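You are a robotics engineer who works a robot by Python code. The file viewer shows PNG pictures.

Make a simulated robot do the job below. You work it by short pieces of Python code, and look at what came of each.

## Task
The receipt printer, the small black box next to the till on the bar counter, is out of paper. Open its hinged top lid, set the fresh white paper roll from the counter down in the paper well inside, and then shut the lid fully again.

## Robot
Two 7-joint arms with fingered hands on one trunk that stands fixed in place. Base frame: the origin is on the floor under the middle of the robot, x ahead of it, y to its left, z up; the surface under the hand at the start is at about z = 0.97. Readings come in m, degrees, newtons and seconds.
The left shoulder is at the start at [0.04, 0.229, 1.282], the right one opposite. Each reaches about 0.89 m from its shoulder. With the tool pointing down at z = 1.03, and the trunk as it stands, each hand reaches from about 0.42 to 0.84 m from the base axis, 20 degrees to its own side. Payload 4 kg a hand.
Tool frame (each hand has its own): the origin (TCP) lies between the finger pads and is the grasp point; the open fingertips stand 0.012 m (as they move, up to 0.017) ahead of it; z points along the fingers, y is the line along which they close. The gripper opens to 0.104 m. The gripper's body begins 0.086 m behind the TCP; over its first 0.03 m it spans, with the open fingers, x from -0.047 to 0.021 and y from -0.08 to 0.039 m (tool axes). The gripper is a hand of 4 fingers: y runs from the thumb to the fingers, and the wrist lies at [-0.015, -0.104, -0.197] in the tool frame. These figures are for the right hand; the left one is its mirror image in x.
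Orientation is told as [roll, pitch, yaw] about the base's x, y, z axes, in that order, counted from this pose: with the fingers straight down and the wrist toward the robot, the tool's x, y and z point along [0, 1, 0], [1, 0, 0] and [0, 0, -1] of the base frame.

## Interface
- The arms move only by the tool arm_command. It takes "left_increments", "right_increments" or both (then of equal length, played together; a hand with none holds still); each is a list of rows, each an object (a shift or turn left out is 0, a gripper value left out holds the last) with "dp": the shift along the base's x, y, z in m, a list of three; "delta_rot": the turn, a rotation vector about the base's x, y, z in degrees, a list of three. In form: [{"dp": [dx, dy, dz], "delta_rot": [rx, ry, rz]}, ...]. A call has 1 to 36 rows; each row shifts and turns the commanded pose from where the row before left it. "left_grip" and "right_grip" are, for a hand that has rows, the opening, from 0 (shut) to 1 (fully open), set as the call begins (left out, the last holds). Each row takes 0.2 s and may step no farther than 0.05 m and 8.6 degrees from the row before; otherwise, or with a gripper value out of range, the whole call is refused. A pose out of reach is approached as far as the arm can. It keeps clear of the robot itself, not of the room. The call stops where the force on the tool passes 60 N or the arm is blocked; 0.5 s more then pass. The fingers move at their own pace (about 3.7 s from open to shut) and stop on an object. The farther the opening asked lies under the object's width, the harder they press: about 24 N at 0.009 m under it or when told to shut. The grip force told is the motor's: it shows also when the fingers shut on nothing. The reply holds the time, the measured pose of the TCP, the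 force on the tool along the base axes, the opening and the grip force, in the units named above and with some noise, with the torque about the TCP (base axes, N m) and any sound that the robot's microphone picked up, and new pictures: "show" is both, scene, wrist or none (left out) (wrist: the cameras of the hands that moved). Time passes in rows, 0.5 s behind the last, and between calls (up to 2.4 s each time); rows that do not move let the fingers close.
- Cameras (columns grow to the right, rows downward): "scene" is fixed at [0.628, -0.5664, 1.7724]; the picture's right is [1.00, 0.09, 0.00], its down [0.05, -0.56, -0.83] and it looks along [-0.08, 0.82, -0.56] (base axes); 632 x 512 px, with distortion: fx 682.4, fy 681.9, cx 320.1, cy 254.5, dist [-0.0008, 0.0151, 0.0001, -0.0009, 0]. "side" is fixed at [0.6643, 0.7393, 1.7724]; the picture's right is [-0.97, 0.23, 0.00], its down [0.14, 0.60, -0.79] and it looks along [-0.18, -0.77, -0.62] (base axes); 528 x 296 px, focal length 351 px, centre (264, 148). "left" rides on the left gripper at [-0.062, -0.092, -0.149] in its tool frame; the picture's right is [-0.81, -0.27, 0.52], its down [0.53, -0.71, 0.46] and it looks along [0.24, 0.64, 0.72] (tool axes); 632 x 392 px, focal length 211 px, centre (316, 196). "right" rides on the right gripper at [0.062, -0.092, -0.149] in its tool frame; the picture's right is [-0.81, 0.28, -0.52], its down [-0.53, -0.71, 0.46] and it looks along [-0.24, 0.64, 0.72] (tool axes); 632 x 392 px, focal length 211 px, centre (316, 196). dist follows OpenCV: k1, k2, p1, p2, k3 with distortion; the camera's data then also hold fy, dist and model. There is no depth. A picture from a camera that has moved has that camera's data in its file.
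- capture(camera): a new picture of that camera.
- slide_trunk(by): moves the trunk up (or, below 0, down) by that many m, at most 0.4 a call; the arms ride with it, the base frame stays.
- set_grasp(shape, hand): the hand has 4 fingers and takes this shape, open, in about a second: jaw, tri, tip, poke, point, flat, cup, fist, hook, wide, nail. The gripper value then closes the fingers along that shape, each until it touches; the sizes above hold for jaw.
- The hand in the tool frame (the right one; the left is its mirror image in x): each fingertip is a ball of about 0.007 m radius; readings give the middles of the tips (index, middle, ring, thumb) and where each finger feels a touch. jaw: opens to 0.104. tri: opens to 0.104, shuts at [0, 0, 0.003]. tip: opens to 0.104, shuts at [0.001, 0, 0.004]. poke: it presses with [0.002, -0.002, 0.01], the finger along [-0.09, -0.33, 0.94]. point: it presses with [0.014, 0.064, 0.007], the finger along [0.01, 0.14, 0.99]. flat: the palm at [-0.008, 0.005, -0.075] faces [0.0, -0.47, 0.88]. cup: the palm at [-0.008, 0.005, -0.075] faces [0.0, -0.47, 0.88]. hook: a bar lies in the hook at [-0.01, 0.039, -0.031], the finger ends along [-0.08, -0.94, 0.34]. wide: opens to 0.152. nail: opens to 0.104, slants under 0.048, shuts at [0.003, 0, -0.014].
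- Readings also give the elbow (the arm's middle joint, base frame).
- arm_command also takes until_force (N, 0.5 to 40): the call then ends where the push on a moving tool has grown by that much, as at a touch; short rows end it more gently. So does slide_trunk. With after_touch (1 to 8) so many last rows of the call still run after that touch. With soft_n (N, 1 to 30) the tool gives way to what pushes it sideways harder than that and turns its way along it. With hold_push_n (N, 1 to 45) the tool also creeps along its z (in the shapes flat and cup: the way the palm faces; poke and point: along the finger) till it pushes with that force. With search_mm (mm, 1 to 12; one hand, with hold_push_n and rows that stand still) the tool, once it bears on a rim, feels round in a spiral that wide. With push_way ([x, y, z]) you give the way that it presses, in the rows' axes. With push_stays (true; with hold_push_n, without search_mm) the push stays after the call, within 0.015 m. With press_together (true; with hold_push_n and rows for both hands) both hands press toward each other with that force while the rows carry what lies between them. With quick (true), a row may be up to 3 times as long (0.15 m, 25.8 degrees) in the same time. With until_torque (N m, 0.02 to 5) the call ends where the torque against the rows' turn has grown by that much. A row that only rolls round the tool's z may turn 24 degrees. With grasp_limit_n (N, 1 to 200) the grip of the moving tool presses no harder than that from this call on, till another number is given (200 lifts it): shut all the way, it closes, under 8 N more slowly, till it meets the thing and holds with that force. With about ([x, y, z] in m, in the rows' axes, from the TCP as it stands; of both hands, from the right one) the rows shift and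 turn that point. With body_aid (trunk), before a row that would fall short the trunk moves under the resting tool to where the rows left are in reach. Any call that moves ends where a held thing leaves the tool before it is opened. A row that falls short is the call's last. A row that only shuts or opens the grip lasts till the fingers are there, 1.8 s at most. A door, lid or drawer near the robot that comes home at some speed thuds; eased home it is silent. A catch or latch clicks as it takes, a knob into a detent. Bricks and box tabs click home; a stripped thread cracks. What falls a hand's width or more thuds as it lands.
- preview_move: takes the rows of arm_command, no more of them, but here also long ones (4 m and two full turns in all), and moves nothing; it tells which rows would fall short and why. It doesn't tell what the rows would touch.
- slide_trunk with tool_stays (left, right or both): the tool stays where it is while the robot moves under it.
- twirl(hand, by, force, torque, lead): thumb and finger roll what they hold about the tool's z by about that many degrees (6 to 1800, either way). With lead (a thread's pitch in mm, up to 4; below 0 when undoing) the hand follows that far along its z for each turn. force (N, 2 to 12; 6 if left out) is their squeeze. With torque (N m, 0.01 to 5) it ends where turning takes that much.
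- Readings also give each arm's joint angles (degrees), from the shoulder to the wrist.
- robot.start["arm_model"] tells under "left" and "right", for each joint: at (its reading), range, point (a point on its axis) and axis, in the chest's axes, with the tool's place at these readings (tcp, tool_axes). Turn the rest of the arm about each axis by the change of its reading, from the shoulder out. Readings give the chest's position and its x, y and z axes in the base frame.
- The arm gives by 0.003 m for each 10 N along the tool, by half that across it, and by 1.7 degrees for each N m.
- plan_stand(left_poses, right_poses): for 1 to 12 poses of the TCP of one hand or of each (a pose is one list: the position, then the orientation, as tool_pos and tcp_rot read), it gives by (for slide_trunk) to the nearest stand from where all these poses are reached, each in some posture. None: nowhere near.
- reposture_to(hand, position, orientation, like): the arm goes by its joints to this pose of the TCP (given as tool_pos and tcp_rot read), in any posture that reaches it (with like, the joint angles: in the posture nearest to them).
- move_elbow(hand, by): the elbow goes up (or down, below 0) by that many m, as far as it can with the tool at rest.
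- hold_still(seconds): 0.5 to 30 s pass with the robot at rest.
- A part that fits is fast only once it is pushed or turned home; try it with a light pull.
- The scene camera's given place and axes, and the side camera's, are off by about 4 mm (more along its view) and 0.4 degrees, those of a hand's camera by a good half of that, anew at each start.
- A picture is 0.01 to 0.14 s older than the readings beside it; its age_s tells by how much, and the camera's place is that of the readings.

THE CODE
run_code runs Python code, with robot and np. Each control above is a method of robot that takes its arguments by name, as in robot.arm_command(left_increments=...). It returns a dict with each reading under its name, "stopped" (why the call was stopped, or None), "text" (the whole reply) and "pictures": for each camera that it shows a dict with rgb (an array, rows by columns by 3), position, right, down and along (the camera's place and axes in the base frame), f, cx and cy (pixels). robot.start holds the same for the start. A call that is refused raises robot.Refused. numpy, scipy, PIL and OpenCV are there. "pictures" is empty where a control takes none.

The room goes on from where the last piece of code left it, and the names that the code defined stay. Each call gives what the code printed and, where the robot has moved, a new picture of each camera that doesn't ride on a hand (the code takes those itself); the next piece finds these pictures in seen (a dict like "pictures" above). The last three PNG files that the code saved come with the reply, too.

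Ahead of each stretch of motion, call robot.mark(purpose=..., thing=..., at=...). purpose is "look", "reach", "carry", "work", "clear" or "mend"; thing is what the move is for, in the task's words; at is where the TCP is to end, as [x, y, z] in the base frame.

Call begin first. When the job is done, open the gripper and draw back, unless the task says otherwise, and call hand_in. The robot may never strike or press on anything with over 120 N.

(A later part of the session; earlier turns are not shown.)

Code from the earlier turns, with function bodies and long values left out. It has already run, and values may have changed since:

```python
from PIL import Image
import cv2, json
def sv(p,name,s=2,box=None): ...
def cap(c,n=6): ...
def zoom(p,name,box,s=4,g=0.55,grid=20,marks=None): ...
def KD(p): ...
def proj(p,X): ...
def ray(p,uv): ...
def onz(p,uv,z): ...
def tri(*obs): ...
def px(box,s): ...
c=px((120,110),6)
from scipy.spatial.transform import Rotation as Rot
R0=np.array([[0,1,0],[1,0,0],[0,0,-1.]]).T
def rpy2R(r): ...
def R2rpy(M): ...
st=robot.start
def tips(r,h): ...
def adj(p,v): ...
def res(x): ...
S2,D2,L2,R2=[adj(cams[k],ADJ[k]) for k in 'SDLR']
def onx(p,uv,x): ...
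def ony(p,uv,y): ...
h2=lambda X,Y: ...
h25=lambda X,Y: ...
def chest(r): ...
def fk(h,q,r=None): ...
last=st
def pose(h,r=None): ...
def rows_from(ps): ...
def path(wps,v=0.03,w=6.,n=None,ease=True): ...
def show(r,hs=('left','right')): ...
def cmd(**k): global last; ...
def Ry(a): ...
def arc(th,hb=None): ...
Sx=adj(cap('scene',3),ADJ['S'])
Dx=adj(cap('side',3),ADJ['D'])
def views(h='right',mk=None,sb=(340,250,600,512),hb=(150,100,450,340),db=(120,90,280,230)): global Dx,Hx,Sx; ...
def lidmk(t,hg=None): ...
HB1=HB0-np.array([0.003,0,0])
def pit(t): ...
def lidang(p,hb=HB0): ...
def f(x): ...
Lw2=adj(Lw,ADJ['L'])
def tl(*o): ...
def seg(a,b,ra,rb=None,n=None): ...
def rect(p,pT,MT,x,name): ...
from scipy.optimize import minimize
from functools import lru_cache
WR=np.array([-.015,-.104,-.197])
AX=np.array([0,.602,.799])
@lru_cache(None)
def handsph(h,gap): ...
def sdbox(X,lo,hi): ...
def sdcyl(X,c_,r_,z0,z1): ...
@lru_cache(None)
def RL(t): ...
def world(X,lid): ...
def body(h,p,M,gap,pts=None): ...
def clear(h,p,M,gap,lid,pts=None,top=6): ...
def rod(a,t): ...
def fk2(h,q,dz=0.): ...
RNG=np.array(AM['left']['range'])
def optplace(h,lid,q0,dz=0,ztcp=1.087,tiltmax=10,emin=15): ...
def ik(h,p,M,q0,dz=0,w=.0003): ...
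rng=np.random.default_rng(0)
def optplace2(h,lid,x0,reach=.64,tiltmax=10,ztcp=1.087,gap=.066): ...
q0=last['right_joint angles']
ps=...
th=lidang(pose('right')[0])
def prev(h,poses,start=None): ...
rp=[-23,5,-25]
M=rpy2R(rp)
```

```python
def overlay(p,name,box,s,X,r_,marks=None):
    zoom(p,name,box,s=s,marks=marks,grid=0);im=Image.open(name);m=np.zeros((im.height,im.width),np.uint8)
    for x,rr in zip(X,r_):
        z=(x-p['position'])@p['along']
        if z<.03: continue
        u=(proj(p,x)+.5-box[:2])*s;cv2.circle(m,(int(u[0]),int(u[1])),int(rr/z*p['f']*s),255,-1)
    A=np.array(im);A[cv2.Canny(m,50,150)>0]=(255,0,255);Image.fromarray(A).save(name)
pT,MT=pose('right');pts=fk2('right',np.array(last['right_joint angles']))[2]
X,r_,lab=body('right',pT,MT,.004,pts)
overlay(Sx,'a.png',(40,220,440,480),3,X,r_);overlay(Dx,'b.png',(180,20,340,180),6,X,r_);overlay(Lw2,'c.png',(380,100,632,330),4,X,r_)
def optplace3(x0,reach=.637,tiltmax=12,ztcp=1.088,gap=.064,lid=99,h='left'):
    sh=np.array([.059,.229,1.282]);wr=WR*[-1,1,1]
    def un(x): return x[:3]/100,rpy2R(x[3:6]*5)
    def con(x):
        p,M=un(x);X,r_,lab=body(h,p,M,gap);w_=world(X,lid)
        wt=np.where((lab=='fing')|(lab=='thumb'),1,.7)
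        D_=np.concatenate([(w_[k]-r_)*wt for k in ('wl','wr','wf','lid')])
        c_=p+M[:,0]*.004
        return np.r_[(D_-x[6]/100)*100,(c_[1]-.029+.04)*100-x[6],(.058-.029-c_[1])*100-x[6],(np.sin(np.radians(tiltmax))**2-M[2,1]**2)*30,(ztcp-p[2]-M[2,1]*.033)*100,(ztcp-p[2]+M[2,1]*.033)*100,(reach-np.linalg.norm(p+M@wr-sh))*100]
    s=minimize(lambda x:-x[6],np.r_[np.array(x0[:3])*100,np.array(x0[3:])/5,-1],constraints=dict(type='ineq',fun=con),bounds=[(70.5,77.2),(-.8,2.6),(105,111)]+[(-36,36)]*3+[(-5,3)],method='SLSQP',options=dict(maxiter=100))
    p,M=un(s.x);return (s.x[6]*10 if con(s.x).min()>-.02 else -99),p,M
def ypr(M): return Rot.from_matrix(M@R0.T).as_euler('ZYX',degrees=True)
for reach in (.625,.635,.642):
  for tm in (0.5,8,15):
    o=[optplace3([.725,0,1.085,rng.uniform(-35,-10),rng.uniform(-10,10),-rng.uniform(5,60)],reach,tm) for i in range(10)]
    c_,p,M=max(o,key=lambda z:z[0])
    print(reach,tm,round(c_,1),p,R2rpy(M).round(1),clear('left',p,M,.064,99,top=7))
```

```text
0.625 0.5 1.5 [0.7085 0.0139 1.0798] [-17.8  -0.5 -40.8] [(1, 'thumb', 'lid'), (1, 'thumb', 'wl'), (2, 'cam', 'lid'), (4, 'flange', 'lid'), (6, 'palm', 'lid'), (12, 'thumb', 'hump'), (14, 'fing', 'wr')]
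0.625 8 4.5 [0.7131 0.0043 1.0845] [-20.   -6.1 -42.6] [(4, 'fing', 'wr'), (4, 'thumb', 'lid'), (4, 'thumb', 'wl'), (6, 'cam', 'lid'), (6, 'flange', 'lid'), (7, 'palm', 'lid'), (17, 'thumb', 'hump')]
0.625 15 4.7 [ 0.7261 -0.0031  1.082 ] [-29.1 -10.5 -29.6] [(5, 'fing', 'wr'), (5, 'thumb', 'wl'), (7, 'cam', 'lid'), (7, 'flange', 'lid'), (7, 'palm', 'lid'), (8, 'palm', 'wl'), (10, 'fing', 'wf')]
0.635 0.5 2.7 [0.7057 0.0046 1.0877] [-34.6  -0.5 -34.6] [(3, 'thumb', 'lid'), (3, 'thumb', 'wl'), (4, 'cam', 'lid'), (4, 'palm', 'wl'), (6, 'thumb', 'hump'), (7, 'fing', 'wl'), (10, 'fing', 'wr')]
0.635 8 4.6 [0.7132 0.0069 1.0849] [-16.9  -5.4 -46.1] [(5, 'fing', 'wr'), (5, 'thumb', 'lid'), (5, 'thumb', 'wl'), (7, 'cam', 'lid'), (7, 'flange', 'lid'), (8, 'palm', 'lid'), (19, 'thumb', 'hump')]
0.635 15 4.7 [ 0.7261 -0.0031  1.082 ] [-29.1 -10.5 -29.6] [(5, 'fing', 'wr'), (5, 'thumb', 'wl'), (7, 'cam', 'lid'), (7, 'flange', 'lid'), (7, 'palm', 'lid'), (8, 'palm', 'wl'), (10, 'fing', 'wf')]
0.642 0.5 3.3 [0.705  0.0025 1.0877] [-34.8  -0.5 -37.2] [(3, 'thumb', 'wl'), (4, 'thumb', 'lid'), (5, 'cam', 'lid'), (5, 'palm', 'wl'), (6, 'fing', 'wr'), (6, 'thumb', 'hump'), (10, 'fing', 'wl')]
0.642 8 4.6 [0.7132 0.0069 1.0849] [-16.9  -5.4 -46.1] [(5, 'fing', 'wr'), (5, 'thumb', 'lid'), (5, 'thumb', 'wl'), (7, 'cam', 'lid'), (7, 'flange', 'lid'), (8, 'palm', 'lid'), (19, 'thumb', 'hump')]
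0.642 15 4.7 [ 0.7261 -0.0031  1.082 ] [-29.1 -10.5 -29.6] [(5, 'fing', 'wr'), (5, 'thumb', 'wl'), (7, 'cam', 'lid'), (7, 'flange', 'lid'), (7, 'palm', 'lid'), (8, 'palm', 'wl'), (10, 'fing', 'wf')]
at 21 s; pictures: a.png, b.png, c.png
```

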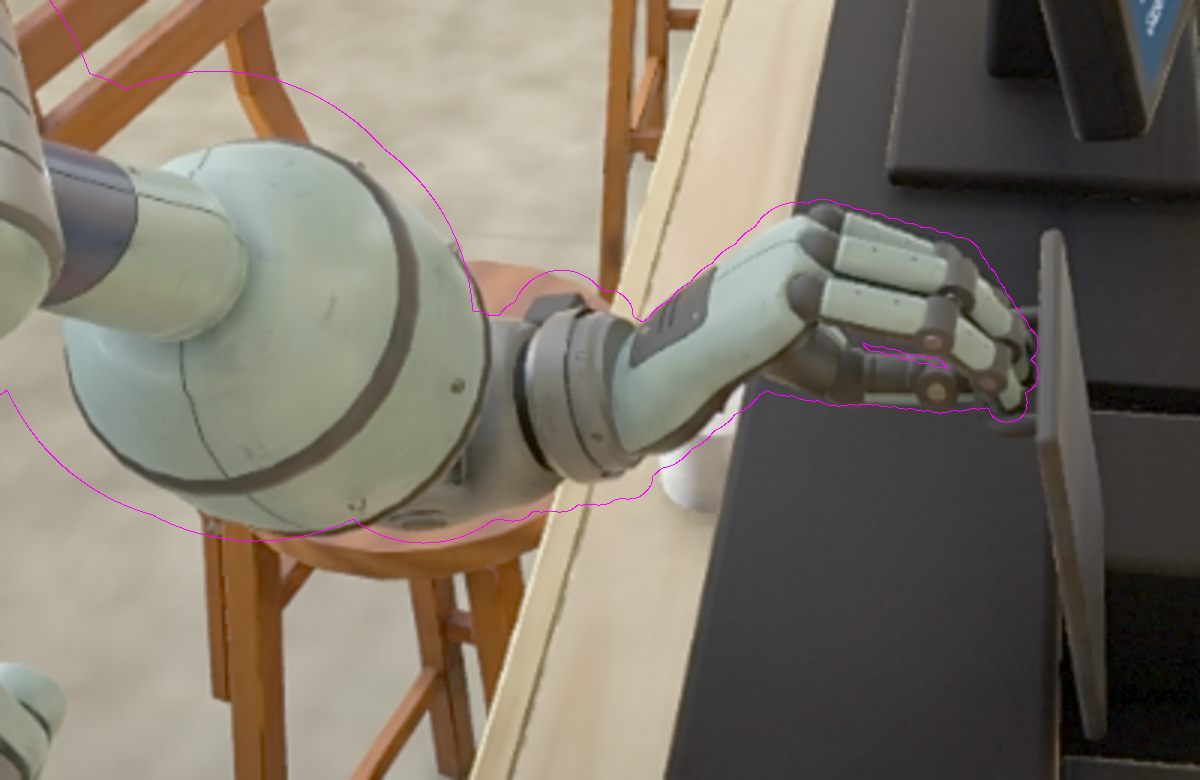

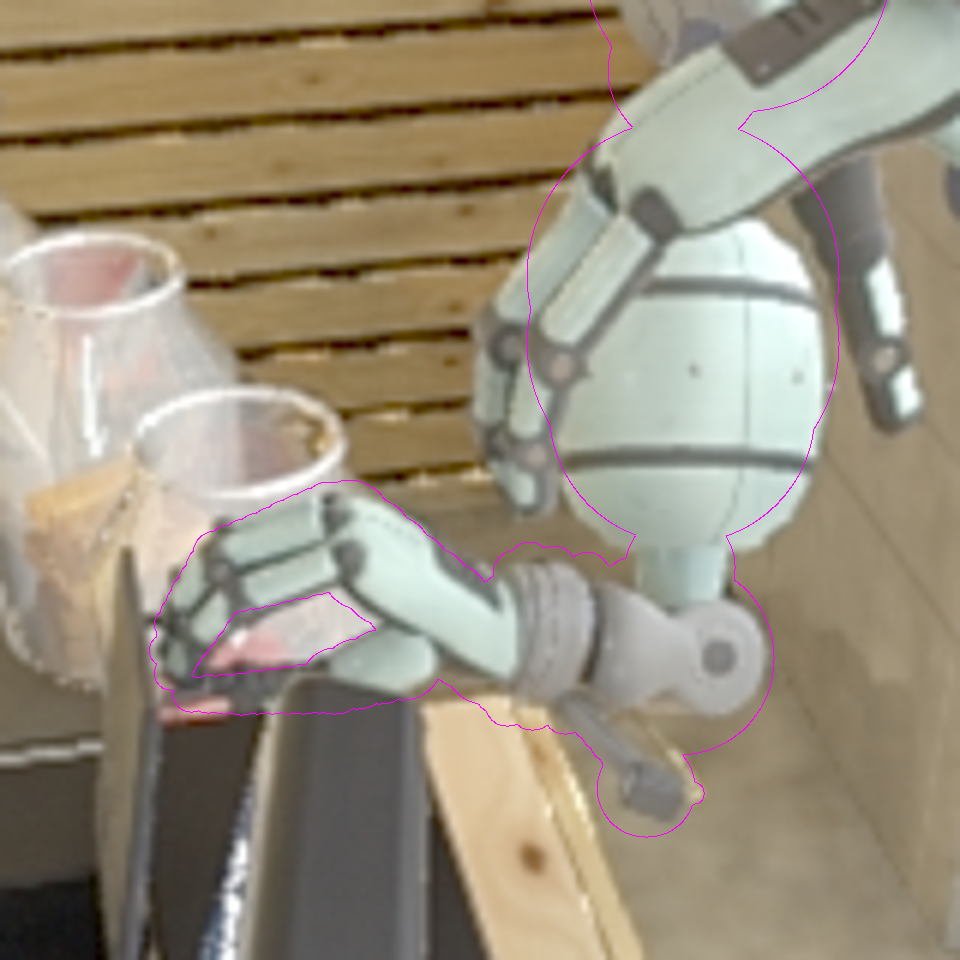

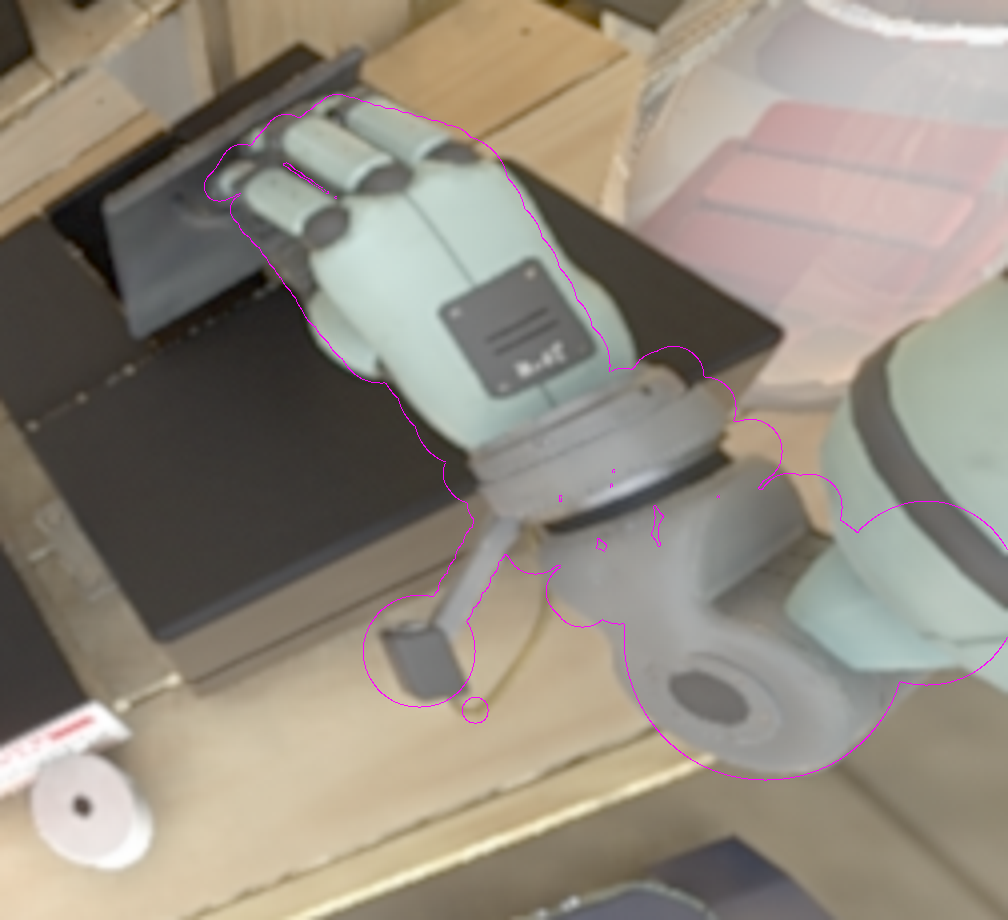

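```python
_hs=handsph
@lru_cache(None)
def handsph(h,gap):
    s,lab=_hs('right',gap);s=s.copy()
    m=lab=='flange';d=s[m,:3]-WR;ax=np.outer(d@AX,AX);s[m,:3]=WR+ax+(d-ax)*(.028/.031)
    s[(lab=='cam')&(s[:,3]>.02),3]=.019
    s=np.r_[s,[[-.035,-.035,-.105,.017]]];lab=np.r_[lab,['palm']]
    if h=='left': s[:,0]*=-1
    return s,lab
def body(h,p,M,gap,pts=None):
    s,lab=handsph(h,gap);X=p+s[:,:3]@M.T;r_=s[:,3]
    if pts is not None:
        u=pts[4]-pts[5];u/=np.linalg.norm(u)
        ex=np.array([np.r_[pts[5]+u*d,rr] for d,rr in [(.04,.025),(.085,.054),(.105,.063),(.135,.063),(.24,.035)]]+[np.r_[pts[3],.07]])
        X=np.r_[X,ex[:,:3]];r_=np.r_[r_,ex[:,3]];lab=np.r_[lab,['arm']*6]
    return X,r_,lab
for tm in (6,8,10):
    o=[optplace3([.72,0,1.085,rng.uniform(-30,-15),rng.uniform(-10,0),-rng.uniform(25,50)],.632,tm,1.089) for i in range(8)]
    o.sort(key=lambda z:-z[0]);seen_=set()
    for c_,p,M in o[:5]:
        k=tuple(R2rpy(M).round())
        if k in seen_: continue
        seen_.add(k);print(tm,round(c_,1),p,R2rpy(M).round(1),clear('left',p,M,.064,99,top=7),[clear('left',p+[0,0,z],M,.064,99,top=1)[0] for z in (.02,.04,.06,.08,.1,.12)])
RC=np.array([.4757,.248,1.028])
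for yaw in (-110,-90,-70,50,60,70,80,90,100):
    M=rpy2R([-22,-7,yaw]);p=RC-[0,0,.014]
    q,e1,e2=ik('left',p,M,st['left_joint angles']);print(yaw,q.round(),round(e1,1),clear('left',p,M,.078,99,fk2('left',q)[2],top=5))
```

```text
6 5.3 [0.7148 0.0065 1.0857] [-17.7  -5.7 -44.3] [(5, 'fing', 'wr'), (5, 'thumb', 'lid'), (5, 'thumb', 'wl'), (8, 'cam', 'lid'), (8, 'palm', 'lid'), (9, 'flange', 'lid'), (20, 'thumb', 'hump')] [(5, 'cam', 'lid'), (2, 'cam', 'lid'), (4, 'thumb', 'lid'), (7, 'thumb', 'lid'), (10, 'thumb', 'lid'), (13, 'thumb', 'lid')]
6 5.3 [0.7151 0.0054 1.0856] [-18.7  -6.  -42.8] [(5, 'fing', 'wr'), (5, 'thumb', 'lid'), (5, 'thumb', 'wl'), (8, 'cam', 'lid'), (8, 'palm', 'lid'), (9, 'flange', 'lid'), (20, 'fing', 'wf')] [(5, 'cam', 'lid'), (2, 'cam', 'lid'), (4, 'thumb', 'lid'), (6, 'thumb', 'lid'), (10, 'thumb', 'lid'), (13, 'thumb', 'lid')]
8 5.3 [0.7154 0.0046 1.0854] [-19.6  -6.2 -41.6] [(5, 'fing', 'wr'), (5, 'thumb', 'lid'), (5, 'thumb', 'wl'), (8, 'cam', 'lid'), (8, 'flange', 'lid'), (8, 'palm', 'lid'), (19, 'thumb', 'hump')] [(5, 'cam', 'lid'), (2, 'cam', 'lid'), (3, 'thumb', 'lid'), (6, 'thumb', 'lid'), (9, 'thumb', 'lid'), (12, 'thumb', 'lid')]
8 5.2 [0.7199 0.0015 1.0845] [-22.   -7.9 -37.6] [(5, 'fing', 'wr'), (5, 'thumb', 'wl'), (7, 'cam', 'lid'), (7, 'palm', 'lid'), (8, 'flange', 'lid'), (8, 'thumb', 'lid'), (15, 'fing', 'wf')] [(5, 'cam', 'lid'), (2, 'cam', 'lid'), (3, 'cam', 'lid'), (9, 'thumb', 'lid'), (12, 'thumb', 'lid'), (15, 'thumb', 'lid')]
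10 5.3 [0.7154 0.0046 1.0854] [-19.6  -6.2 -41.6] [(5, 'fing', 'wr'), (5, 'thumb', 'lid'), (5, 'thumb', 'wl'), (8, 'cam', 'lid'), (8, 'flange', 'lid'), (8, 'palm', 'lid'), (19, 'thumb', 'hump')] [(5, 'cam', 'lid'), (2, 'cam', 'lid'), (3, 'thumb', 'lid'), (6, 'thumb', 'lid'), (9, 'thumb', 'lid'), (12, 'thumb', 'lid')]
10 5.3 [ 0.7269 -0.0011  1.0833] [-25.1 -10.  -32.3] [(5, 'fing', 'wr'), (5, 'thumb', 'wl'), (8, 'cam', 'lid'), (8, 'flange', 'lid'), (8, 'palm', 'lid'), (9, 'fing', 'wf'), (12, 'thumb', 'lid')] [(5, 'cam', 'lid'), (2, 'cam', 'lid'), (0, 'cam', 'lid'), (9, 'cam', 'lid'), (17, 'thumb', 'lid'), (20, 'thumb', 'lid')]
-110 [  64.   44.  -63.   75.  118. -105.  -70.] 0.0 [(-23, 'palm', 'till'), (-19, 'thumb', 'till'), (-15, 'fing', 'till'), (4, 'flange', 'till'), (9, 'wrist', 'mon')]
-90 [ 62.  53. -63.  83. 121. -88. -58.] 0.0 [(-26, 'fing', 'till'), (-23, 'palm', 'till'), (-10, 'thumb', 'till'), (4, 'flange', 'till'), (28, 'thumb', 'counter')]
-70 [ 62.  63. -69.  94. 124. -69. -45.] 0.0 [(-37, 'fing', 'till'), (-23, 'palm', 'till'), (4, 'flange', 'till'), (5, 'thumb', 'till'), (28, 'thumb', 'counter')]
50 [ 74.  60. -95. 139.  23. -99. 136.] 0.0 [(-9, 'fing', 'till'), (28, 'thumb', 'counter'), (31, 'fing', 'counter'), (32, 'palm', 'till'), (54, 'thumb', 'till')]
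60 [  74.   54.  -94.  137.   27. -109.  144.] 0.0 [(-3, 'fing', 'till'), (28, 'thumb', 'counter'), (31, 'fing', 'counter'), (36, 'palm', 'till'), (48, 'thumb', 'till')]
70 [  81.   49. -101.  134.   36. -114.  158.] 0.0 [(4, 'fing', 'till'), (28, 'thumb', 'counter'), (31, 'fing', 'counter'), (40, 'palm', 'till'), (40, 'thumb', 'till')]
80 [  90.   43. -109.  129.   48. -114.  171.] 1.9 [(11, 'fing', 'till'), (28, 'thumb', 'counter'), (31, 'fing', 'counter'), (33, 'thumb', 'till'), (43, 'palm', 'till')]
90 [  89.   43. -106.  124.   54. -114.  171.] 12.4 [(19, 'fing', 'till'), (25, 'thumb', 'till'), (28, 'thumb', 'counter'), (31, 'fing', 'counter'), (35, 'cam', 'hump')]
100 [  89.   43. -104.  118.   61. -114.  171.] 23.0 [(17, 'thumb', 'till'), (24, 'cam', 'hump'), (27, 'fing', 'till'), (28, 'thumb', 'counter'), (31, 'fing', 'counter')]
at 21 s; pictures: none, as the robot has not moved
```

```python
def margin(q): return float(np.min(np.minimum(q-RNG[:,0],RNG[:,1]-q)))
def scan(h,p,M,dz=0,n=60):
    o=[]
    for i in range(n):
        q0=RNG[:,0]+(RNG[:,1]-RNG[:,0])*rng.uniform(.08,.92,7)
        q,e1,e2=ik(h,p,M,q0,dz,w=1e-5)
        if e1<.5 and e2<.3: o.append((margin(q),q,fk2(h,q,dz)[2][3]))
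    return sorted(o,key=lambda z:-z[0])
for yaw in (70,80):
  for dz in (0,-.15):
    M=rpy2R([-19,-6,yaw]);p=RC-[0,0,.014];print(yaw,dz,'wrist',p+M@(WR*[-1,1,1]))
    o=scan('left',p,M,dz)
    for sgn in (-1,1):
        for m,q,e in [z for z in o if z[1][5]*sgn>0][:4]: print('  ',round(m),q.round(),e)
```

```text
70 0 wrist [0.3602 0.1598 1.1835]
   10 [  10.   -9.   -9.  132.  -47. -105.   56.] [0.144  0.1704 0.952 ]
   1 [  9. -22.  -3. 132. -54. -95.  47.] [0.1334 0.1005 0.97  ]
   1 [  9. -22.  -3. 132. -54. -94.  47.] [0.1333 0.0997 0.9703]
   1 [  9. -22.  -3. 132. -54. -94.  47.] [0.1333 0.0997 0.9703]
   12 [ 102.   43. -123.  132. -131.  102.  -12.] [0.328  0.4441 1.3192]
   9 [ 115.   34. -138.  132. -125.   91.   -3.] [0.3396 0.4053 1.3825]
   7 [ 116.   33. -140.  132. -124.   89.   -2.] [0.3406 0.399  1.3902]
   4 [  88.   47. -107.  132. -137.  111.  -20.] [0.3135 0.4632 1.2608]
70 -0.15 wrist [0.3602 0.1598 1.1835]
   6 [-43. 141.  49. 134.  76. -93. 161.] [0.2663 0.4285 1.3225]
   2 [ -64.  132.   73.  134.   68. -111.  154.] [0.2904 0.465  1.231 ]
   1 [-37. 146.  42. 134.  78. -86. 162.] [0.2559 0.4064 1.3529]
   1 [-37. 146.  42. 134.  78. -85. 162.] [0.2557 0.406  1.3534]
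   10 [ -51.  136.   59.  134. -108.  101.  -22.] [0.2778 0.4488 1.2832]
   10 [ 126.   45. -118.  134. -109.  103.  -23.] [0.281  0.4535 1.2712]
   10 [ 125.   45. -118.  134. -109.  104.  -23.] [0.2813 0.454  1.2698]
   3 [ 148.   29. -144.  134. -100.   79.  -16.] [0.2461 0.3824 1.378 ]
80 0 wrist [0.3773 0.1411 1.1835]
   1 [ 11. -22.  -5. 128. -62. -98.  56.] [0.1438 0.099  0.9732]
   1 [ 11. -22.  -5. 128. -62. -98.  56.] [0.1437 0.0986 0.9734]
   1 [ 11. -22.  -5. 128. -62. -98.  56.] [0.1437 0.0986 0.9734]
   1 [ 11. -22.  -5. 128. -62. -98.  56.] [0.1437 0.0985 0.9734]
   14 [ 107.   36. -128.  128. -120.  101.   -1.] [0.3465 0.4112 1.3458]
   6 [  13.  -10.  -11.  128.  125.  109. -117.] [0.1566 0.162  0.9572]
   1 [  11.  -22.   -5.  128.  118.   98. -124.] [0.1438 0.0987 0.9734]
   1 [  11.  -22.   -5.  128.  118.   98. -124.] [0.1438 0.0986 0.9734]
80 -0.15 wrist [0.3773 0.1411 1.1835]
   5 [ 129.   39. -123.  130.   79. -103.  167.] [0.2913 0.4244 1.2957]
   2 [ 119.   42. -111.  130.   75. -113.  165.] [0.3033 0.4415 1.2506]
   2 [-45. 145.  50. 130.  82. -97. 168.] [0.2817 0.4076 1.3255]
   1 [-44. 146.  49. 130.  83. -95. 168.] [0.2797 0.4037 1.3312]
   1 [-44. 146.  49. 130. -97.  96. -12.] [0.2801 0.4042 1.3305]
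   1 [-44. 146.  49. 130. -97.  95. -12.] [0.2799 0.4039 1.3308]
   1 [-44. 146.  49. 130. -97.  95. -12.] [0.2799 0.4038 1.331 ]
   1 [ 117.   43. -109.  130. -105.  114.  -16.] [0.3053 0.4436 1.2427]
at 21 s; pictures: none, as the robot has not moved
```

```python
print('till edge',[onz(S2,uv,1.09) for uv in [h2(590,680),h2(620,530),h2(648,381)]],[onz(D2,uv,1.09) for uv in [c(924,709),c(1057,1114)]])
pR,MR=pose('right')
park=([0.47,-0.17,1.39],[0,-15,0])
psR=path([(pR,MR),(pR+[-0.045,0,0.016],[0,-66,0]),([0.52,-0.08,1.345],[0,-38,0]),park],n=18)
print(robot.preview_move(right_increments=rows_from(psR))['text'].split('right fingertips')[0])
print([clear('right',p,M,.016,99,top=1)[0] for p,M in psR])
TILT=[-19,-6]
PLP=np.array([0.7154,0.005,1.0855]);PLM=rpy2R(TILT+[-42.5])
for yaw in (66,70,73,76):
    M=rpy2R(TILT+[yaw]);g=RC-[0,0,.014];pg=g-M[:,2]*.055
    psL=path([pose('left'),([.45,.24,1.25],[-13,-4,yaw*.6]),(pg,M)],n=16)+[(g,M)]
    rr=rows_from(psR[::3]);rl=[{}]*6+rows_from(psL);rr+=[{}]*(len(rl)-len(rr))
    print(yaw,robot.preview_move(left_increments=rl,right_increments=rr)['text'].split('right fingertips')[0])
M=rpy2R(TILT+[70]);pg=g-M[:,2]*.055
psL=path([pose('left'),([.45,.24,1.25],[-13,-4,42]),(pg,M)],n=16)+[(g,M)]
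q=np.array(last['left_joint angles'])
for p,M in psL[::1]:
    q,e1,e2=ik('left',p,M,q);pts=fk2('left',q)[2];print(p,q.round(),round(e1,1),pts[3],clear('left',p,M,.076,99,pts,top=1))
```

```text
till edge [array([0.5112, 0.2105, 1.09  ]), array([0.5118, 0.4092, 1.09  ]), array([0.5107, 0.6807, 1.09  ])] [array([0.512 , 0.2045, 1.09  ]), array([0.5112, 0.3848, 1.09  ])]
every row is in reach

[(-4, 'fing', 'lid'), (-2, 'fing', 'lid'), (3, 'fing', 'lid'), (11, 'fing', 'lid'), (27, 'fing', 'lid'), (41, 'fing', 'lid'), (54, 'fing', 'lid'), (66, 'fing', 'lid'), (78, 'fing', 'lid'), (91, 'fing', 'lid'), (107, 'fing', 'lid'), (123, 'fing', 'lid'), (128, 'fing', 'jar'), (132, 'fing', 'jar'), (136, 'fing', 'jar'), (141, 'fing', 'jar'), (144, 'fing', 'jar'), (147, 'fing', 'jar'), (148, 'fing', 'jar')]
66 every row is in reach
left fingertips at the last pose, as now bent (base frame): [[0.502, 0.296, 1.021], [0.488, 0.304, 1.014], [0.473, 0.312, 1.013], [0.449, 0.192, 1.007]]

70 every row is in reach
left fingertips at the last pose, as now bent (base frame): [[0.498, 0.298, 1.021], [0.484, 0.305, 1.014], [0.468, 0.312, 1.013], [0.453, 0.191, 1.007]]

73 every row is in reach
left fingertips at the last pose, as now bent (base frame): [[0.496, 0.299, 1.021], [0.481, 0.305, 1.014], [0.465, 0.312, 1.013], [0.456, 0.19, 1.007]]

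76 every row is in reach
left fingertips at the last pose, as now bent (base frame): [[0.493, 0.301, 1.021], [0.478, 0.306, 1.014], [0.461, 0.311, 1.013], [0.459, 0.189, 1.007]]

[0.4793 0.2165 1.4697] [ 129.   43.  -72.   93.   92. -109.   51.] 0.0 [0.2678 0.4427 1.4571] [(65, 'fing', 'mon')]
[0.4778 0.2174 1.4629] [ 128.   44.  -72.   95.   92. -109.   53.] 0.0 [0.2664 0.4471 1.4535] [(63, 'fing', 'mon')]
[0.4743 0.2196 1.4474] [ 127.   46.  -72.   99.   91. -108.   58.] 0.0 [0.2631 0.4562 1.4455] [(61, 'fing', 'mon')]
[0.4693 0.2227 1.4231] [ 126.   49.  -73.  106.   90. -108.   66.] 0.0 [0.2578 0.4689 1.4335] [(62, 'fing', 'mon')]
[0.4636 0.2265 1.3926] [ 124.   52.  -74.  113.   88. -107.   75.] 0.0 [0.2516 0.482  1.4195] [(70, 'fing', 'mon')]
[0.4586 0.23   1.3618] [ 122.   54.  -75.  119.   86. -107.   85.] 0.0 [0.2466 0.4924 1.4066] [(82, 'fing', 'mon')]
[0.4547 0.2333 1.3309] [ 120.   56.  -77.  125.   84. -107.   94.] 0.0 [0.2434 0.5    1.3946] [(93, 'fing', 'mon')]
[0.4518 0.2361 1.3   ] [ 118.   58.  -79.  130.   81. -107.  102.] 0.0 [0.2428 0.5048 1.3835] [(104, 'fing', 'mon')]
[0.4503 0.2387 1.269 ] [ 116.   58.  -81.  134.   77. -108.  111.] 0.0 [0.2454 0.5067 1.3729] [(115, 'fing', 'mon')]
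[0.45   0.2408 1.2379] [ 113.   58.  -84.  137.   73. -109.  119.] 0.0 [0.2514 0.5059 1.3622] [(127, 'fing', 'mon')]
[0.4501 0.2428 1.2068] [ 109.   57.  -87.  140.   69. -111.  127.] 0.0 [0.2596 0.5031 1.3506] [(112, 'fing', 'till')]
[0.4505 0.2446 1.1756] [ 106.   56.  -90.  141.   65. -112.  135.] 0.0 [0.2694 0.4988 1.3375] [(84, 'fing', 'till')]
[0.4513 0.2462 1.1444] [ 102.   55.  -93.  141.   60. -114.  142.] 0.0 [0.28   0.4929 1.3226] [(56, 'fing', 'till')]
[0.4529 0.2475 1.1134] [ 100.   53.  -99.  141.   56. -114.  150.] 0.0 [0.2903 0.4851 1.3137] [(33, 'fing', 'till')]
[0.4547 0.2484 1.0886] [  98.   51. -103.  140.   54. -114.  156.] 0.0 [0.2994 0.4774 1.306 ] [(23, 'fing', 'till')]
[0.4563 0.2488 1.0727] [  97.   49. -105.  139.   52. -114.  159.] 0.0 [0.3054 0.472  1.3   ] [(23, 'fing', 'till')]
[0.457  0.249  1.0657] [  96.   49. -106.  138.   52. -114.  161.] 0.0 [0.308  0.4695 1.297 ] [(23, 'fing', 'till')]
[0.4757 0.248  1.014 ] [  91.   47. -110.  132.   44. -109.  162.] 0.0 [0.3166 0.4605 1.2726] [(4, 'fing', 'till')]
at 21 s; pictures: scene, side
```

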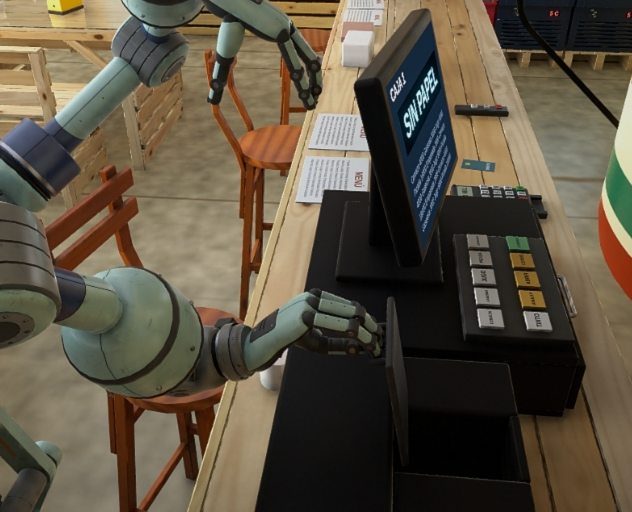

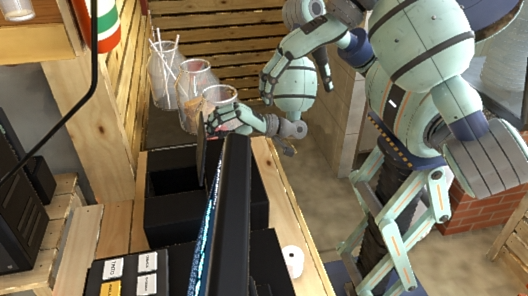

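```python
robot.mark(purpose='clear',thing='printer lid',at=park[0])
ps=path([(pR,MR),(pR+[-0.045,0,0.014],[0,-66,0])],n=5)
r=cmd(right_increments=[{},{}]+rows_from(ps),right_grip=0.15)
views(mk=lidmk(99),sb=(200,230,560,512))
```

```text
time_s: 24.6
right_tool_pos: [0.5812, 0.0152, 1.2825]
right_tcp_rot: [1.2, -66.0, -1.3]
right_force: [0.3, -0.7, 0.1]
right_wrist_torque: [0.01, 0.0, -0.02]
right_finger_gap: 0.0159
right_finger_force: 0.0
right_shape: jaw
right_fingertips: [[0.0055, 0.0144, 0.0037], [-0.0111, 0.0156, 0.0041], [-0.0279, 0.016, -0.0003], [0.0005, -0.016, 0.0036]]
right_joint angles: [134.5, 0.1, -133.5, 121.0, -157.9, 98.3, -38.5]
right_elbow: [0.3003, -0.2081, 1.5076]
right joints allow a turn about the tool's z of: [290.0, -20.0]
trunk travel left (down, up): [-0.487, 0.02]
chest position: [0.0182, -0.0005, 1.2809]
chest axes: [[0.9999, 0.0, -0.0137], [0.0, 1.0, 0.0], [0.0137, 0.0, 0.9999]]
at 25 s; pictures: scene, side, a.png, b.png, c.png
```

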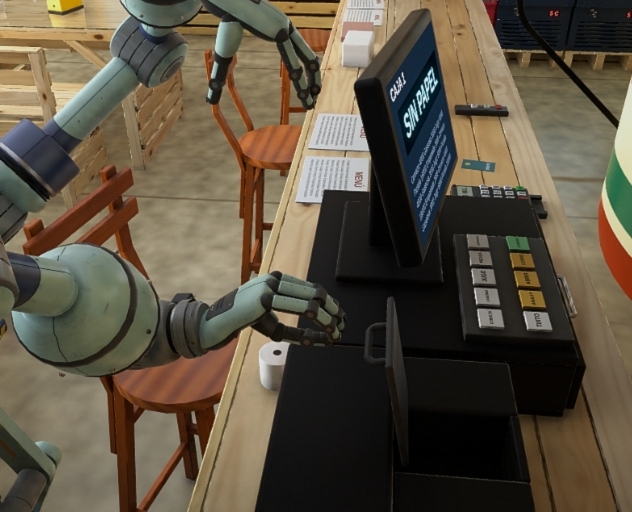

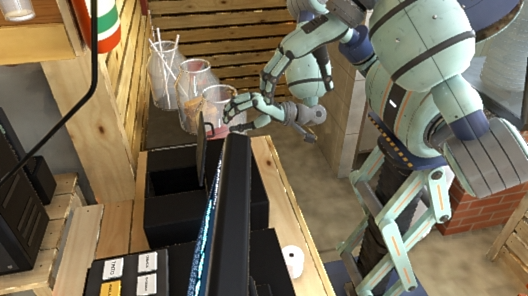

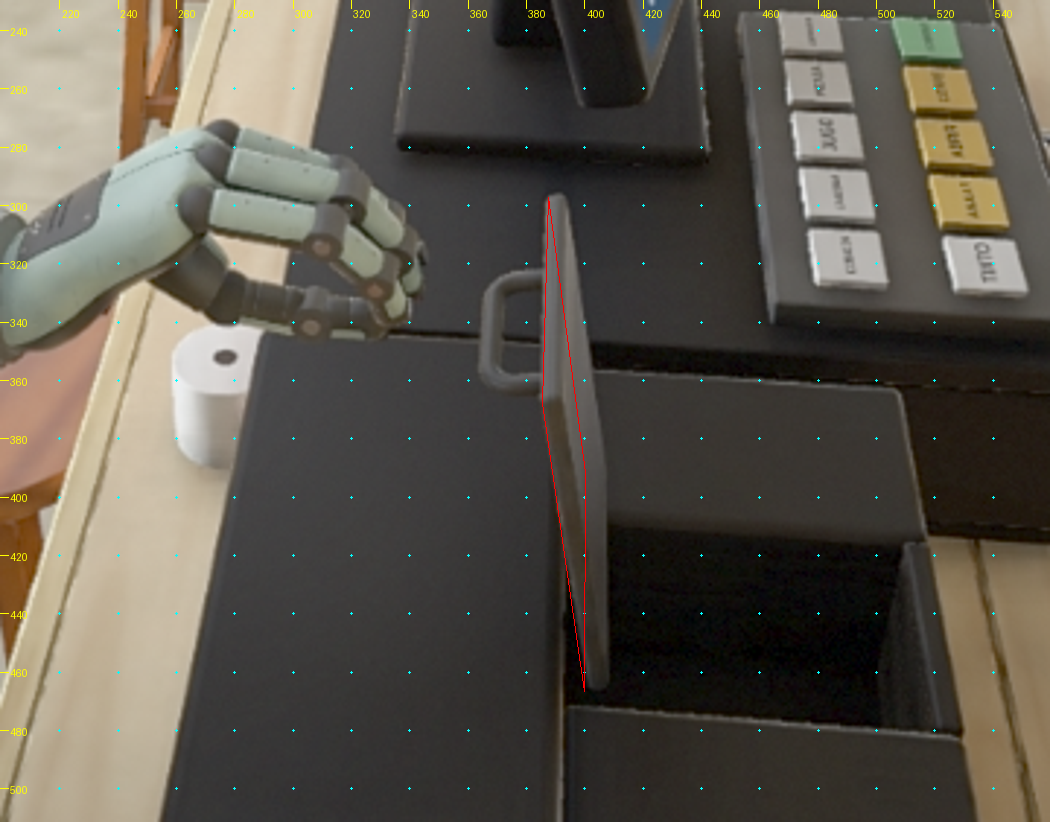

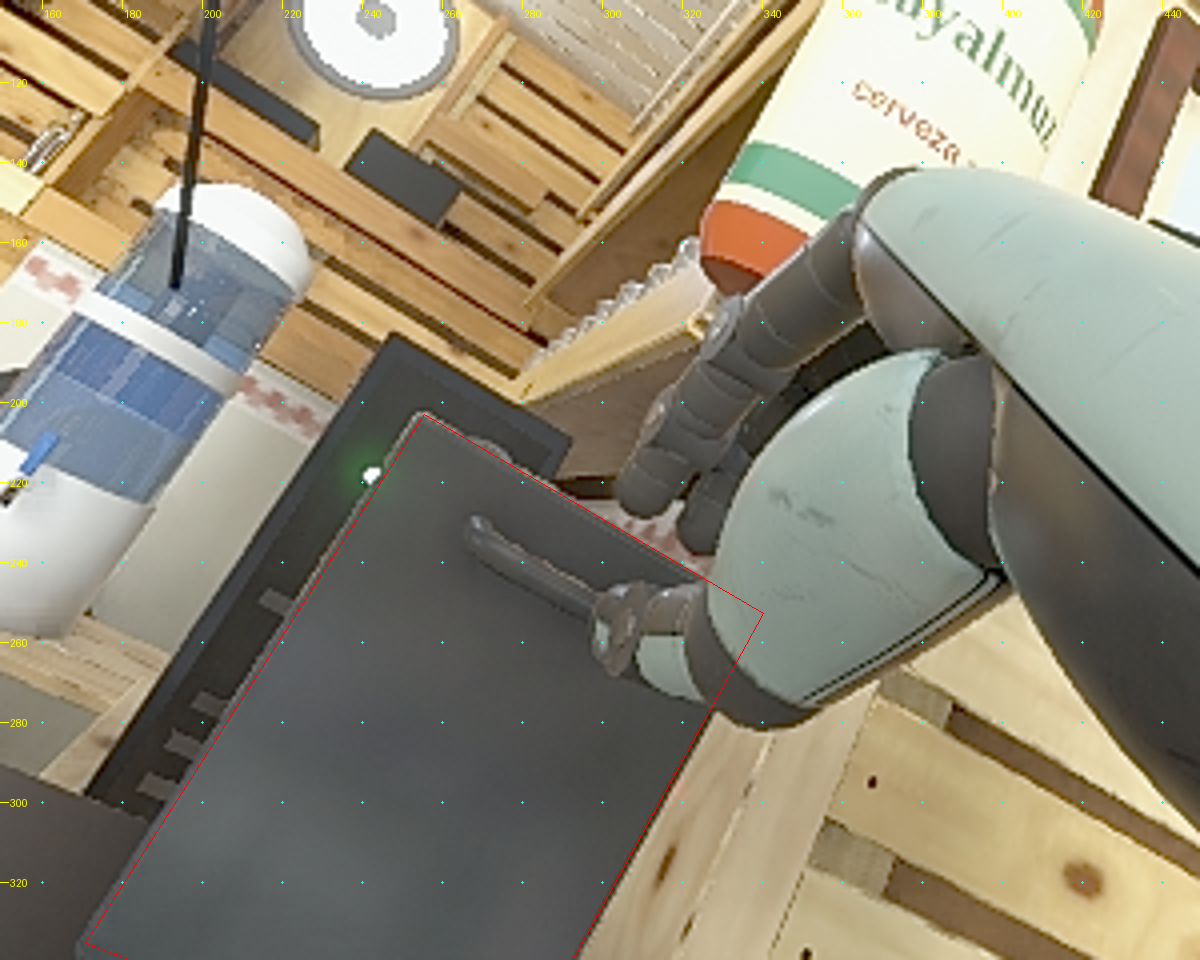

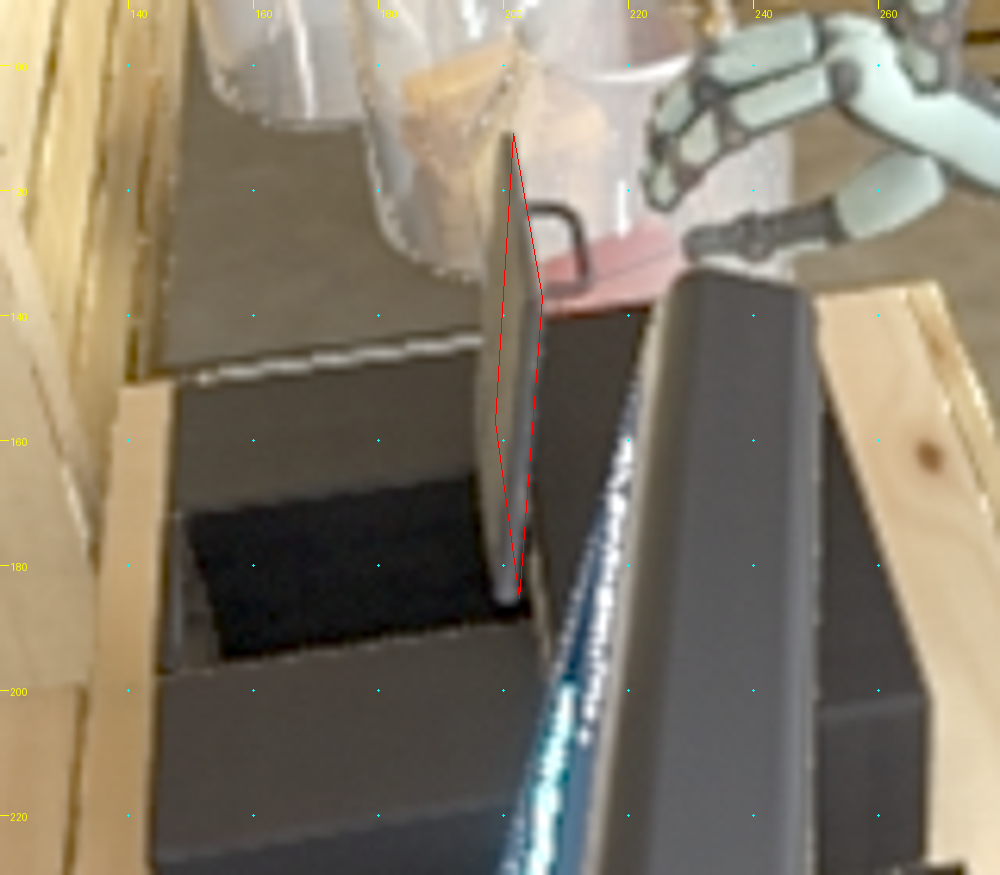

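```python
psR=path([pose('right'),([0.53,-0.07,1.335],[0,-42,0]),park],n=12)
GM=rpy2R(TILT+[71]);g=RC-[0,0,.014];pg=g+np.array([-.007,0,.05])
psL=path([pose('left'),([.477,.235,1.25],[-9,-3,36]),(pg,GM)],n=19)
A_=psR+[psR[-1]]*10;B_=[psL[0]]*3+psL
qL=np.array(last['left_joint angles']);qR=np.array(last['right_joint angles'])
for (p1,M1),(p2,M2) in zip(A_,B_):
    qR,e1,_=ik('right',p1,M1,qR);qL,e2,_=ik('left',p2,M2,qL)
    X1,r1,_=body('right',p1,M1,.1,fk2('right',qR)[2]);X2,r2,_=body('left',p2,M2,.1,fk2('left',qL)[2])
    print(qR.round(),qL.round(),round(e1,1),round(e2,1),(np.linalg.norm(X1[:,None]-X2,axis=2)-r1[:,None]-r2).min().round(3))
print(robot.preview_move(left_increments=rows_from(B_),right_increments=rows_from(A_))['text'])
def score(p,M,gap=.06,roll=True,dz=.043):
    X,r_,lab=body('left',p,M,gap);w_=world(X,99)
    wt=np.where((lab=='fing')|(lab=='thumb'),1,.8)
    s=min(((w_[k]-r_)*wt).min() for k in ('wl','wr','wf','lid'))
    if roll:
        c_=p+M[:,0]*.001;s=min(s,c_[1]+.011,.029-c_[1],c_[0]-.029-.677)
    return s-max(0,np.linalg.norm(p+M@(WR*[-1,1,1])-[.059,.229,1.282])-.641)*3
x=np.array([.716,.005,-.0425])
for z in (1.085,1.095,1.105,1.115,1.125,1.14,1.16,1.18):
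    s=minimize(lambda x:-score(np.array([x[0],x[1],z]),rpy2R(TILT+[x[2]*1000])),x,method='Nelder-Mead',options=dict(xatol=1e-5,fatol=1e-6,initial_simplex=x+np.r_[np.zeros((1,3)),np.eye(3)*.004]));x=s.x
    p=np.array([x[0],x[1],z]);M=rpy2R(TILT+[x[2]*1000]);print(p,round(x[2]*1000,1),round(-s.fun*1000,1),np.linalg.norm(p+M@(WR*[-1,1,1])-[.059,.229,1.282]).round(3),clear('left',p,M,.06,99,top=4))
```

```text
[ 134.    0. -133.  121. -158.   99.  -38.] [ 129.   43.  -72.   93.   92. -109.   51.] 0.0 0.0 0.202
[ 136.    1. -133.  123. -157.   97.  -39.] [ 129.   43.  -72.   93.   92. -109.   51.] 0.0 0.0 0.204
[ 138.    5. -132.  125. -154.   94.  -41.] [ 129.   43.  -72.   93.   92. -109.   51.] 0.0 0.0 0.209
[ 142.   10. -130.  128. -150.   88.  -44.] [ 129.   43.  -72.   93.   92. -109.   51.] 0.0 0.0 0.209
[ 146.   16. -128.  131. -145.   82.  -49.] [ 128.   43.  -72.   94.   92. -109.   52.] 0.0 0.0 0.206
[ 150.   21. -127.  132. -138.   75.  -55.] [ 128.   44.  -72.   97.   91. -108.   55.] 0.0 0.0 0.206
[ 154.   26. -127.  132. -130.   70.  -62.] [ 126.   46.  -73.  101.   91. -108.   59.] 0.0 0.0 0.213
[ 158.   31. -126.  131. -122.   65.  -71.] [ 125.   48.  -74.  105.   89. -107.   65.] 0.0 0.0 0.201
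[ 161.   35. -126.  130. -112.   63.  -81.] [ 123.   50.  -75.  110.   87. -106.   71.] 0.0 0.0 0.189
[ 163.   39. -125.  127. -102.   62.  -91.] [ 121.   52.  -76.  115.   85. -106.   78.] 0.0 0.0 0.191
[ 164.   42. -124.  124.  -93.   64. -101.] [ 119.   53.  -78.  119.   83. -105.   84.] 0.0 0.0 0.205
[ 165.   44. -124.  122.  -87.   66. -107.] [ 117.   55.  -79.  123.   80. -105.   91.] 0.0 0.0 0.221
[ 165.   44. -124.  121.  -85.   67. -109.] [ 115.   55.  -81.  126.   77. -105.   98.] 0.0 0.0 0.233
[ 165.   44. -124.  121.  -85.   67. -109.] [ 113.   56.  -83.  129.   74. -106.  105.] 0.0 0.0 0.242
[ 165.   44. -124.  121.  -85.   67. -109.] [ 110.   56.  -85.  132.   71. -106.  112.] 0.0 0.0 0.25
[ 165.   44. -124.  121.  -85.   67. -109.] [ 108.   56.  -87.  134.   67. -108.  119.] 0.0 0.0 0.262
[ 165.   44. -124.  121.  -85.   67. -109.] [ 105.   55.  -90.  135.   63. -109.  126.] 0.0 0.0 0.275
[ 165.   44. -124.  121.  -85.   67. -109.] [ 102.   54.  -92.  137.   60. -111.  134.] 0.0 0.0 0.284
[ 165.   44. -124.  121.  -85.   67. -109.] [  98.   53.  -94.  137.   56. -113.  141.] 0.0 0.0 0.292
[ 165.   44. -124.  121.  -85.   67. -109.] [  95.   51.  -97.  137.   53. -114.  148.] 0.0 0.0 0.297
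[ 165.   44. -124.  121.  -85.   67. -109.] [  95.   50. -101.  136.   52. -114.  154.] 0.0 0.0 0.303
[ 165.   44. -124.  121.  -85.   67. -109.] [  95.   48. -104.  136.   52. -114.  158.] 0.0 0.0 0.307
[ 165.   44. -124.  121.  -85.   67. -109.] [  95.   48. -105.  135.   51. -114.  160.] 0.0 0.0 0.309
every row is in reach
left fingertips at the last pose, as now bent (base frame): [[0.491, 0.301, 1.071], [0.477, 0.308, 1.064], [0.461, 0.314, 1.063], [0.448, 0.193, 1.057]]
right fingertips at the last pose, as now bent (base frame): [[0.486, -0.164, 1.388], [0.485, -0.181, 1.388], [0.485, -0.198, 1.392], [0.455, -0.17, 1.381]]
[0.715  0.0046 1.085 ] -42.7 5.7 0.625 [(6, 'fing', 'wr'), (6, 'thumb', 'lid'), (6, 'thumb', 'wl'), (7, 'cam', 'lid')]
[0.7128 0.0067 1.095 ] -46.8 5.7 0.632 [(6, 'fing', 'wr'), (6, 'thumb', 'lid'), (6, 'thumb', 'wl'), (7, 'cam', 'lid')]
[0.7117 0.0078 1.105 ] -47.9 6.3 0.634 [(6, 'fing', 'wr'), (6, 'thumb', 'lid'), (6, 'thumb', 'wl'), (8, 'cam', 'lid')]
[0.712  0.0092 1.115 ] -49.4 6.8 0.637 [(7, 'thumb', 'lid'), (7, 'thumb', 'wl'), (8, 'cam', 'lid'), (9, 'fing', 'wr')]
[0.7136 0.012  1.125 ] -50.3 8.3 0.641 [(8, 'thumb', 'lid'), (8, 'thumb', 'wl'), (10, 'cam', 'lid'), (13, 'fing', 'wr')]
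[0.7183 0.0173 1.14  ] -48.5 11.1 0.641 [(11, 'thumb', 'lid'), (11, 'thumb', 'wl'), (14, 'cam', 'lid'), (26, 'fing', 'wr')]
[0.7222 0.0129 1.16  ] -46.2 15.4 0.641 [(15, 'thumb', 'lid'), (19, 'cam', 'lid'), (31, 'thumb', 'wl'), (32, 'palm', 'lid')]
[0.7278 0.0083 1.18  ] -41.3 20.0 0.637 [(22, 'thumb', 'lid'), (31, 'cam', 'lid'), (31, 'flange', 'lid'), (34, 'palm', 'lid')]
at 25 s; pictures: scene, side
```

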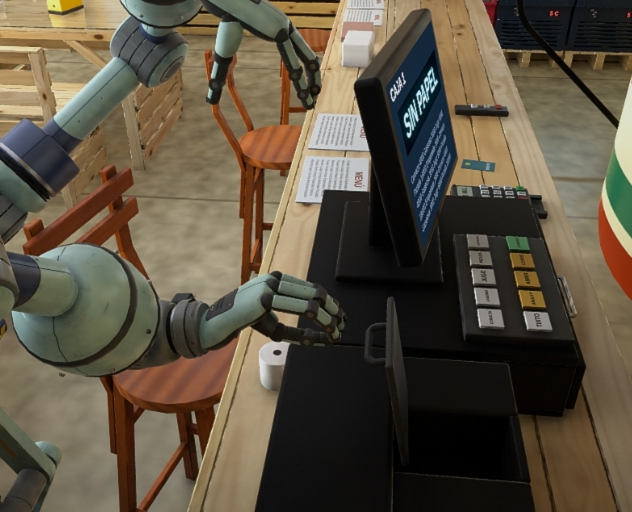

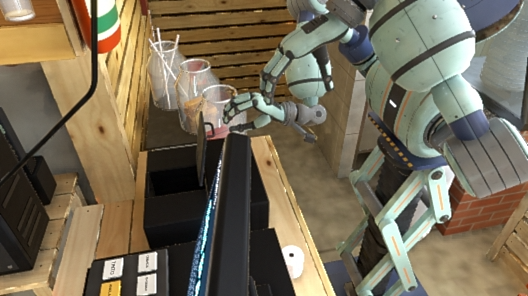

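```python
park=([0.47,-0.12,1.425],[0,-8,0])
psR=path([pose('right'),([0.525,-0.05,1.345],[0,-40,0]),park],n=14)
B_=[psL[0]]*2+psL;A_=psR+[psR[-1]]*(len(B_)-len(psR))
robot.mark(purpose='reach',thing='fresh white paper roll',at=list(map(float,g)))
r=cmd(left_increments=rows_from(B_),right_increments=rows_from(A_),left_grip=0.73,right_grip=1.0)
def circ(c_,r_=.029): return np.array([c_+r_*np.array([np.cos(t),np.sin(t),0]) for t in np.linspace(0,2*np.pi,40)])
tillmk=np.array([[.511,.35,1.09],[.511,.2035,1.09],[.511,.2035,.98],[.511,.35,.98]])
views('left',mk=[circ(RC),circ(RC-[0,0,.057]),RC,tillmk]+list(tips(r,'left')),sb=(160,230,360,430),hb=(200,150,480,370),db=(230,150,400,296))
```

```text
time_s: 29.9
left_tool_pos: [0.4658, 0.2489, 1.0654]
left_tcp_rot: [-19.0, -6.4, 70.8]
left_force: [0.0, -0.4, -0.4]
left_wrist_torque: [0.02, 0.01, -0.01]
left_finger_gap: 0.0786
left_finger_force: 0.0
left_shape: jaw
left_fingertips: [[-0.006, 0.0452, 0.0035], [0.0113, 0.0449, 0.0045], [0.0267, 0.0463, 0.0004], [0.0003, -0.046, 0.0027]]
left_joint angles: [94.2, 48.3, -103.3, 135.7, 51.0, -115.1, 159.0]
left_elbow: [0.2936, 0.4658, 1.2935]
right_tool_pos: [0.4711, -0.1209, 1.4236]
right_tcp_rot: [-0.2, -7.7, 0.2]
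right_force: [0.5, 0.8, 0.2]
right_wrist_torque: [0.01, -0.01, -0.01]
right_finger_gap: 0.097
right_finger_force: 0.0
right_shape: jaw
right_fingertips: [[0.0055, 0.0571, 0.003], [-0.0108, 0.0588, 0.0032], [-0.0285, 0.06, 0.0002], [-0.0003, -0.0587, 0.0016]]
right_joint angles: [155.1, 36.1, -109.6, 107.0, -77.0, 78.3, -113.4]
right_elbow: [0.1753, -0.4076, 1.5428]
left joints allow a turn about the tool's z of: [120.0, -10.0]
right joints allow a turn about the tool's z of: [110.0, -50.0]
trunk travel left (down, up): [-0.487, 0.02]
chest position: [0.0156, -0.0003, 1.2793]
chest axes: [[0.9999, 0.0, -0.0135], [0.0, 1.0, 0.0], [0.0135, 0.0, 0.9999]]
at 31 s; pictures: scene, side, a.png, b.png, c.png
```

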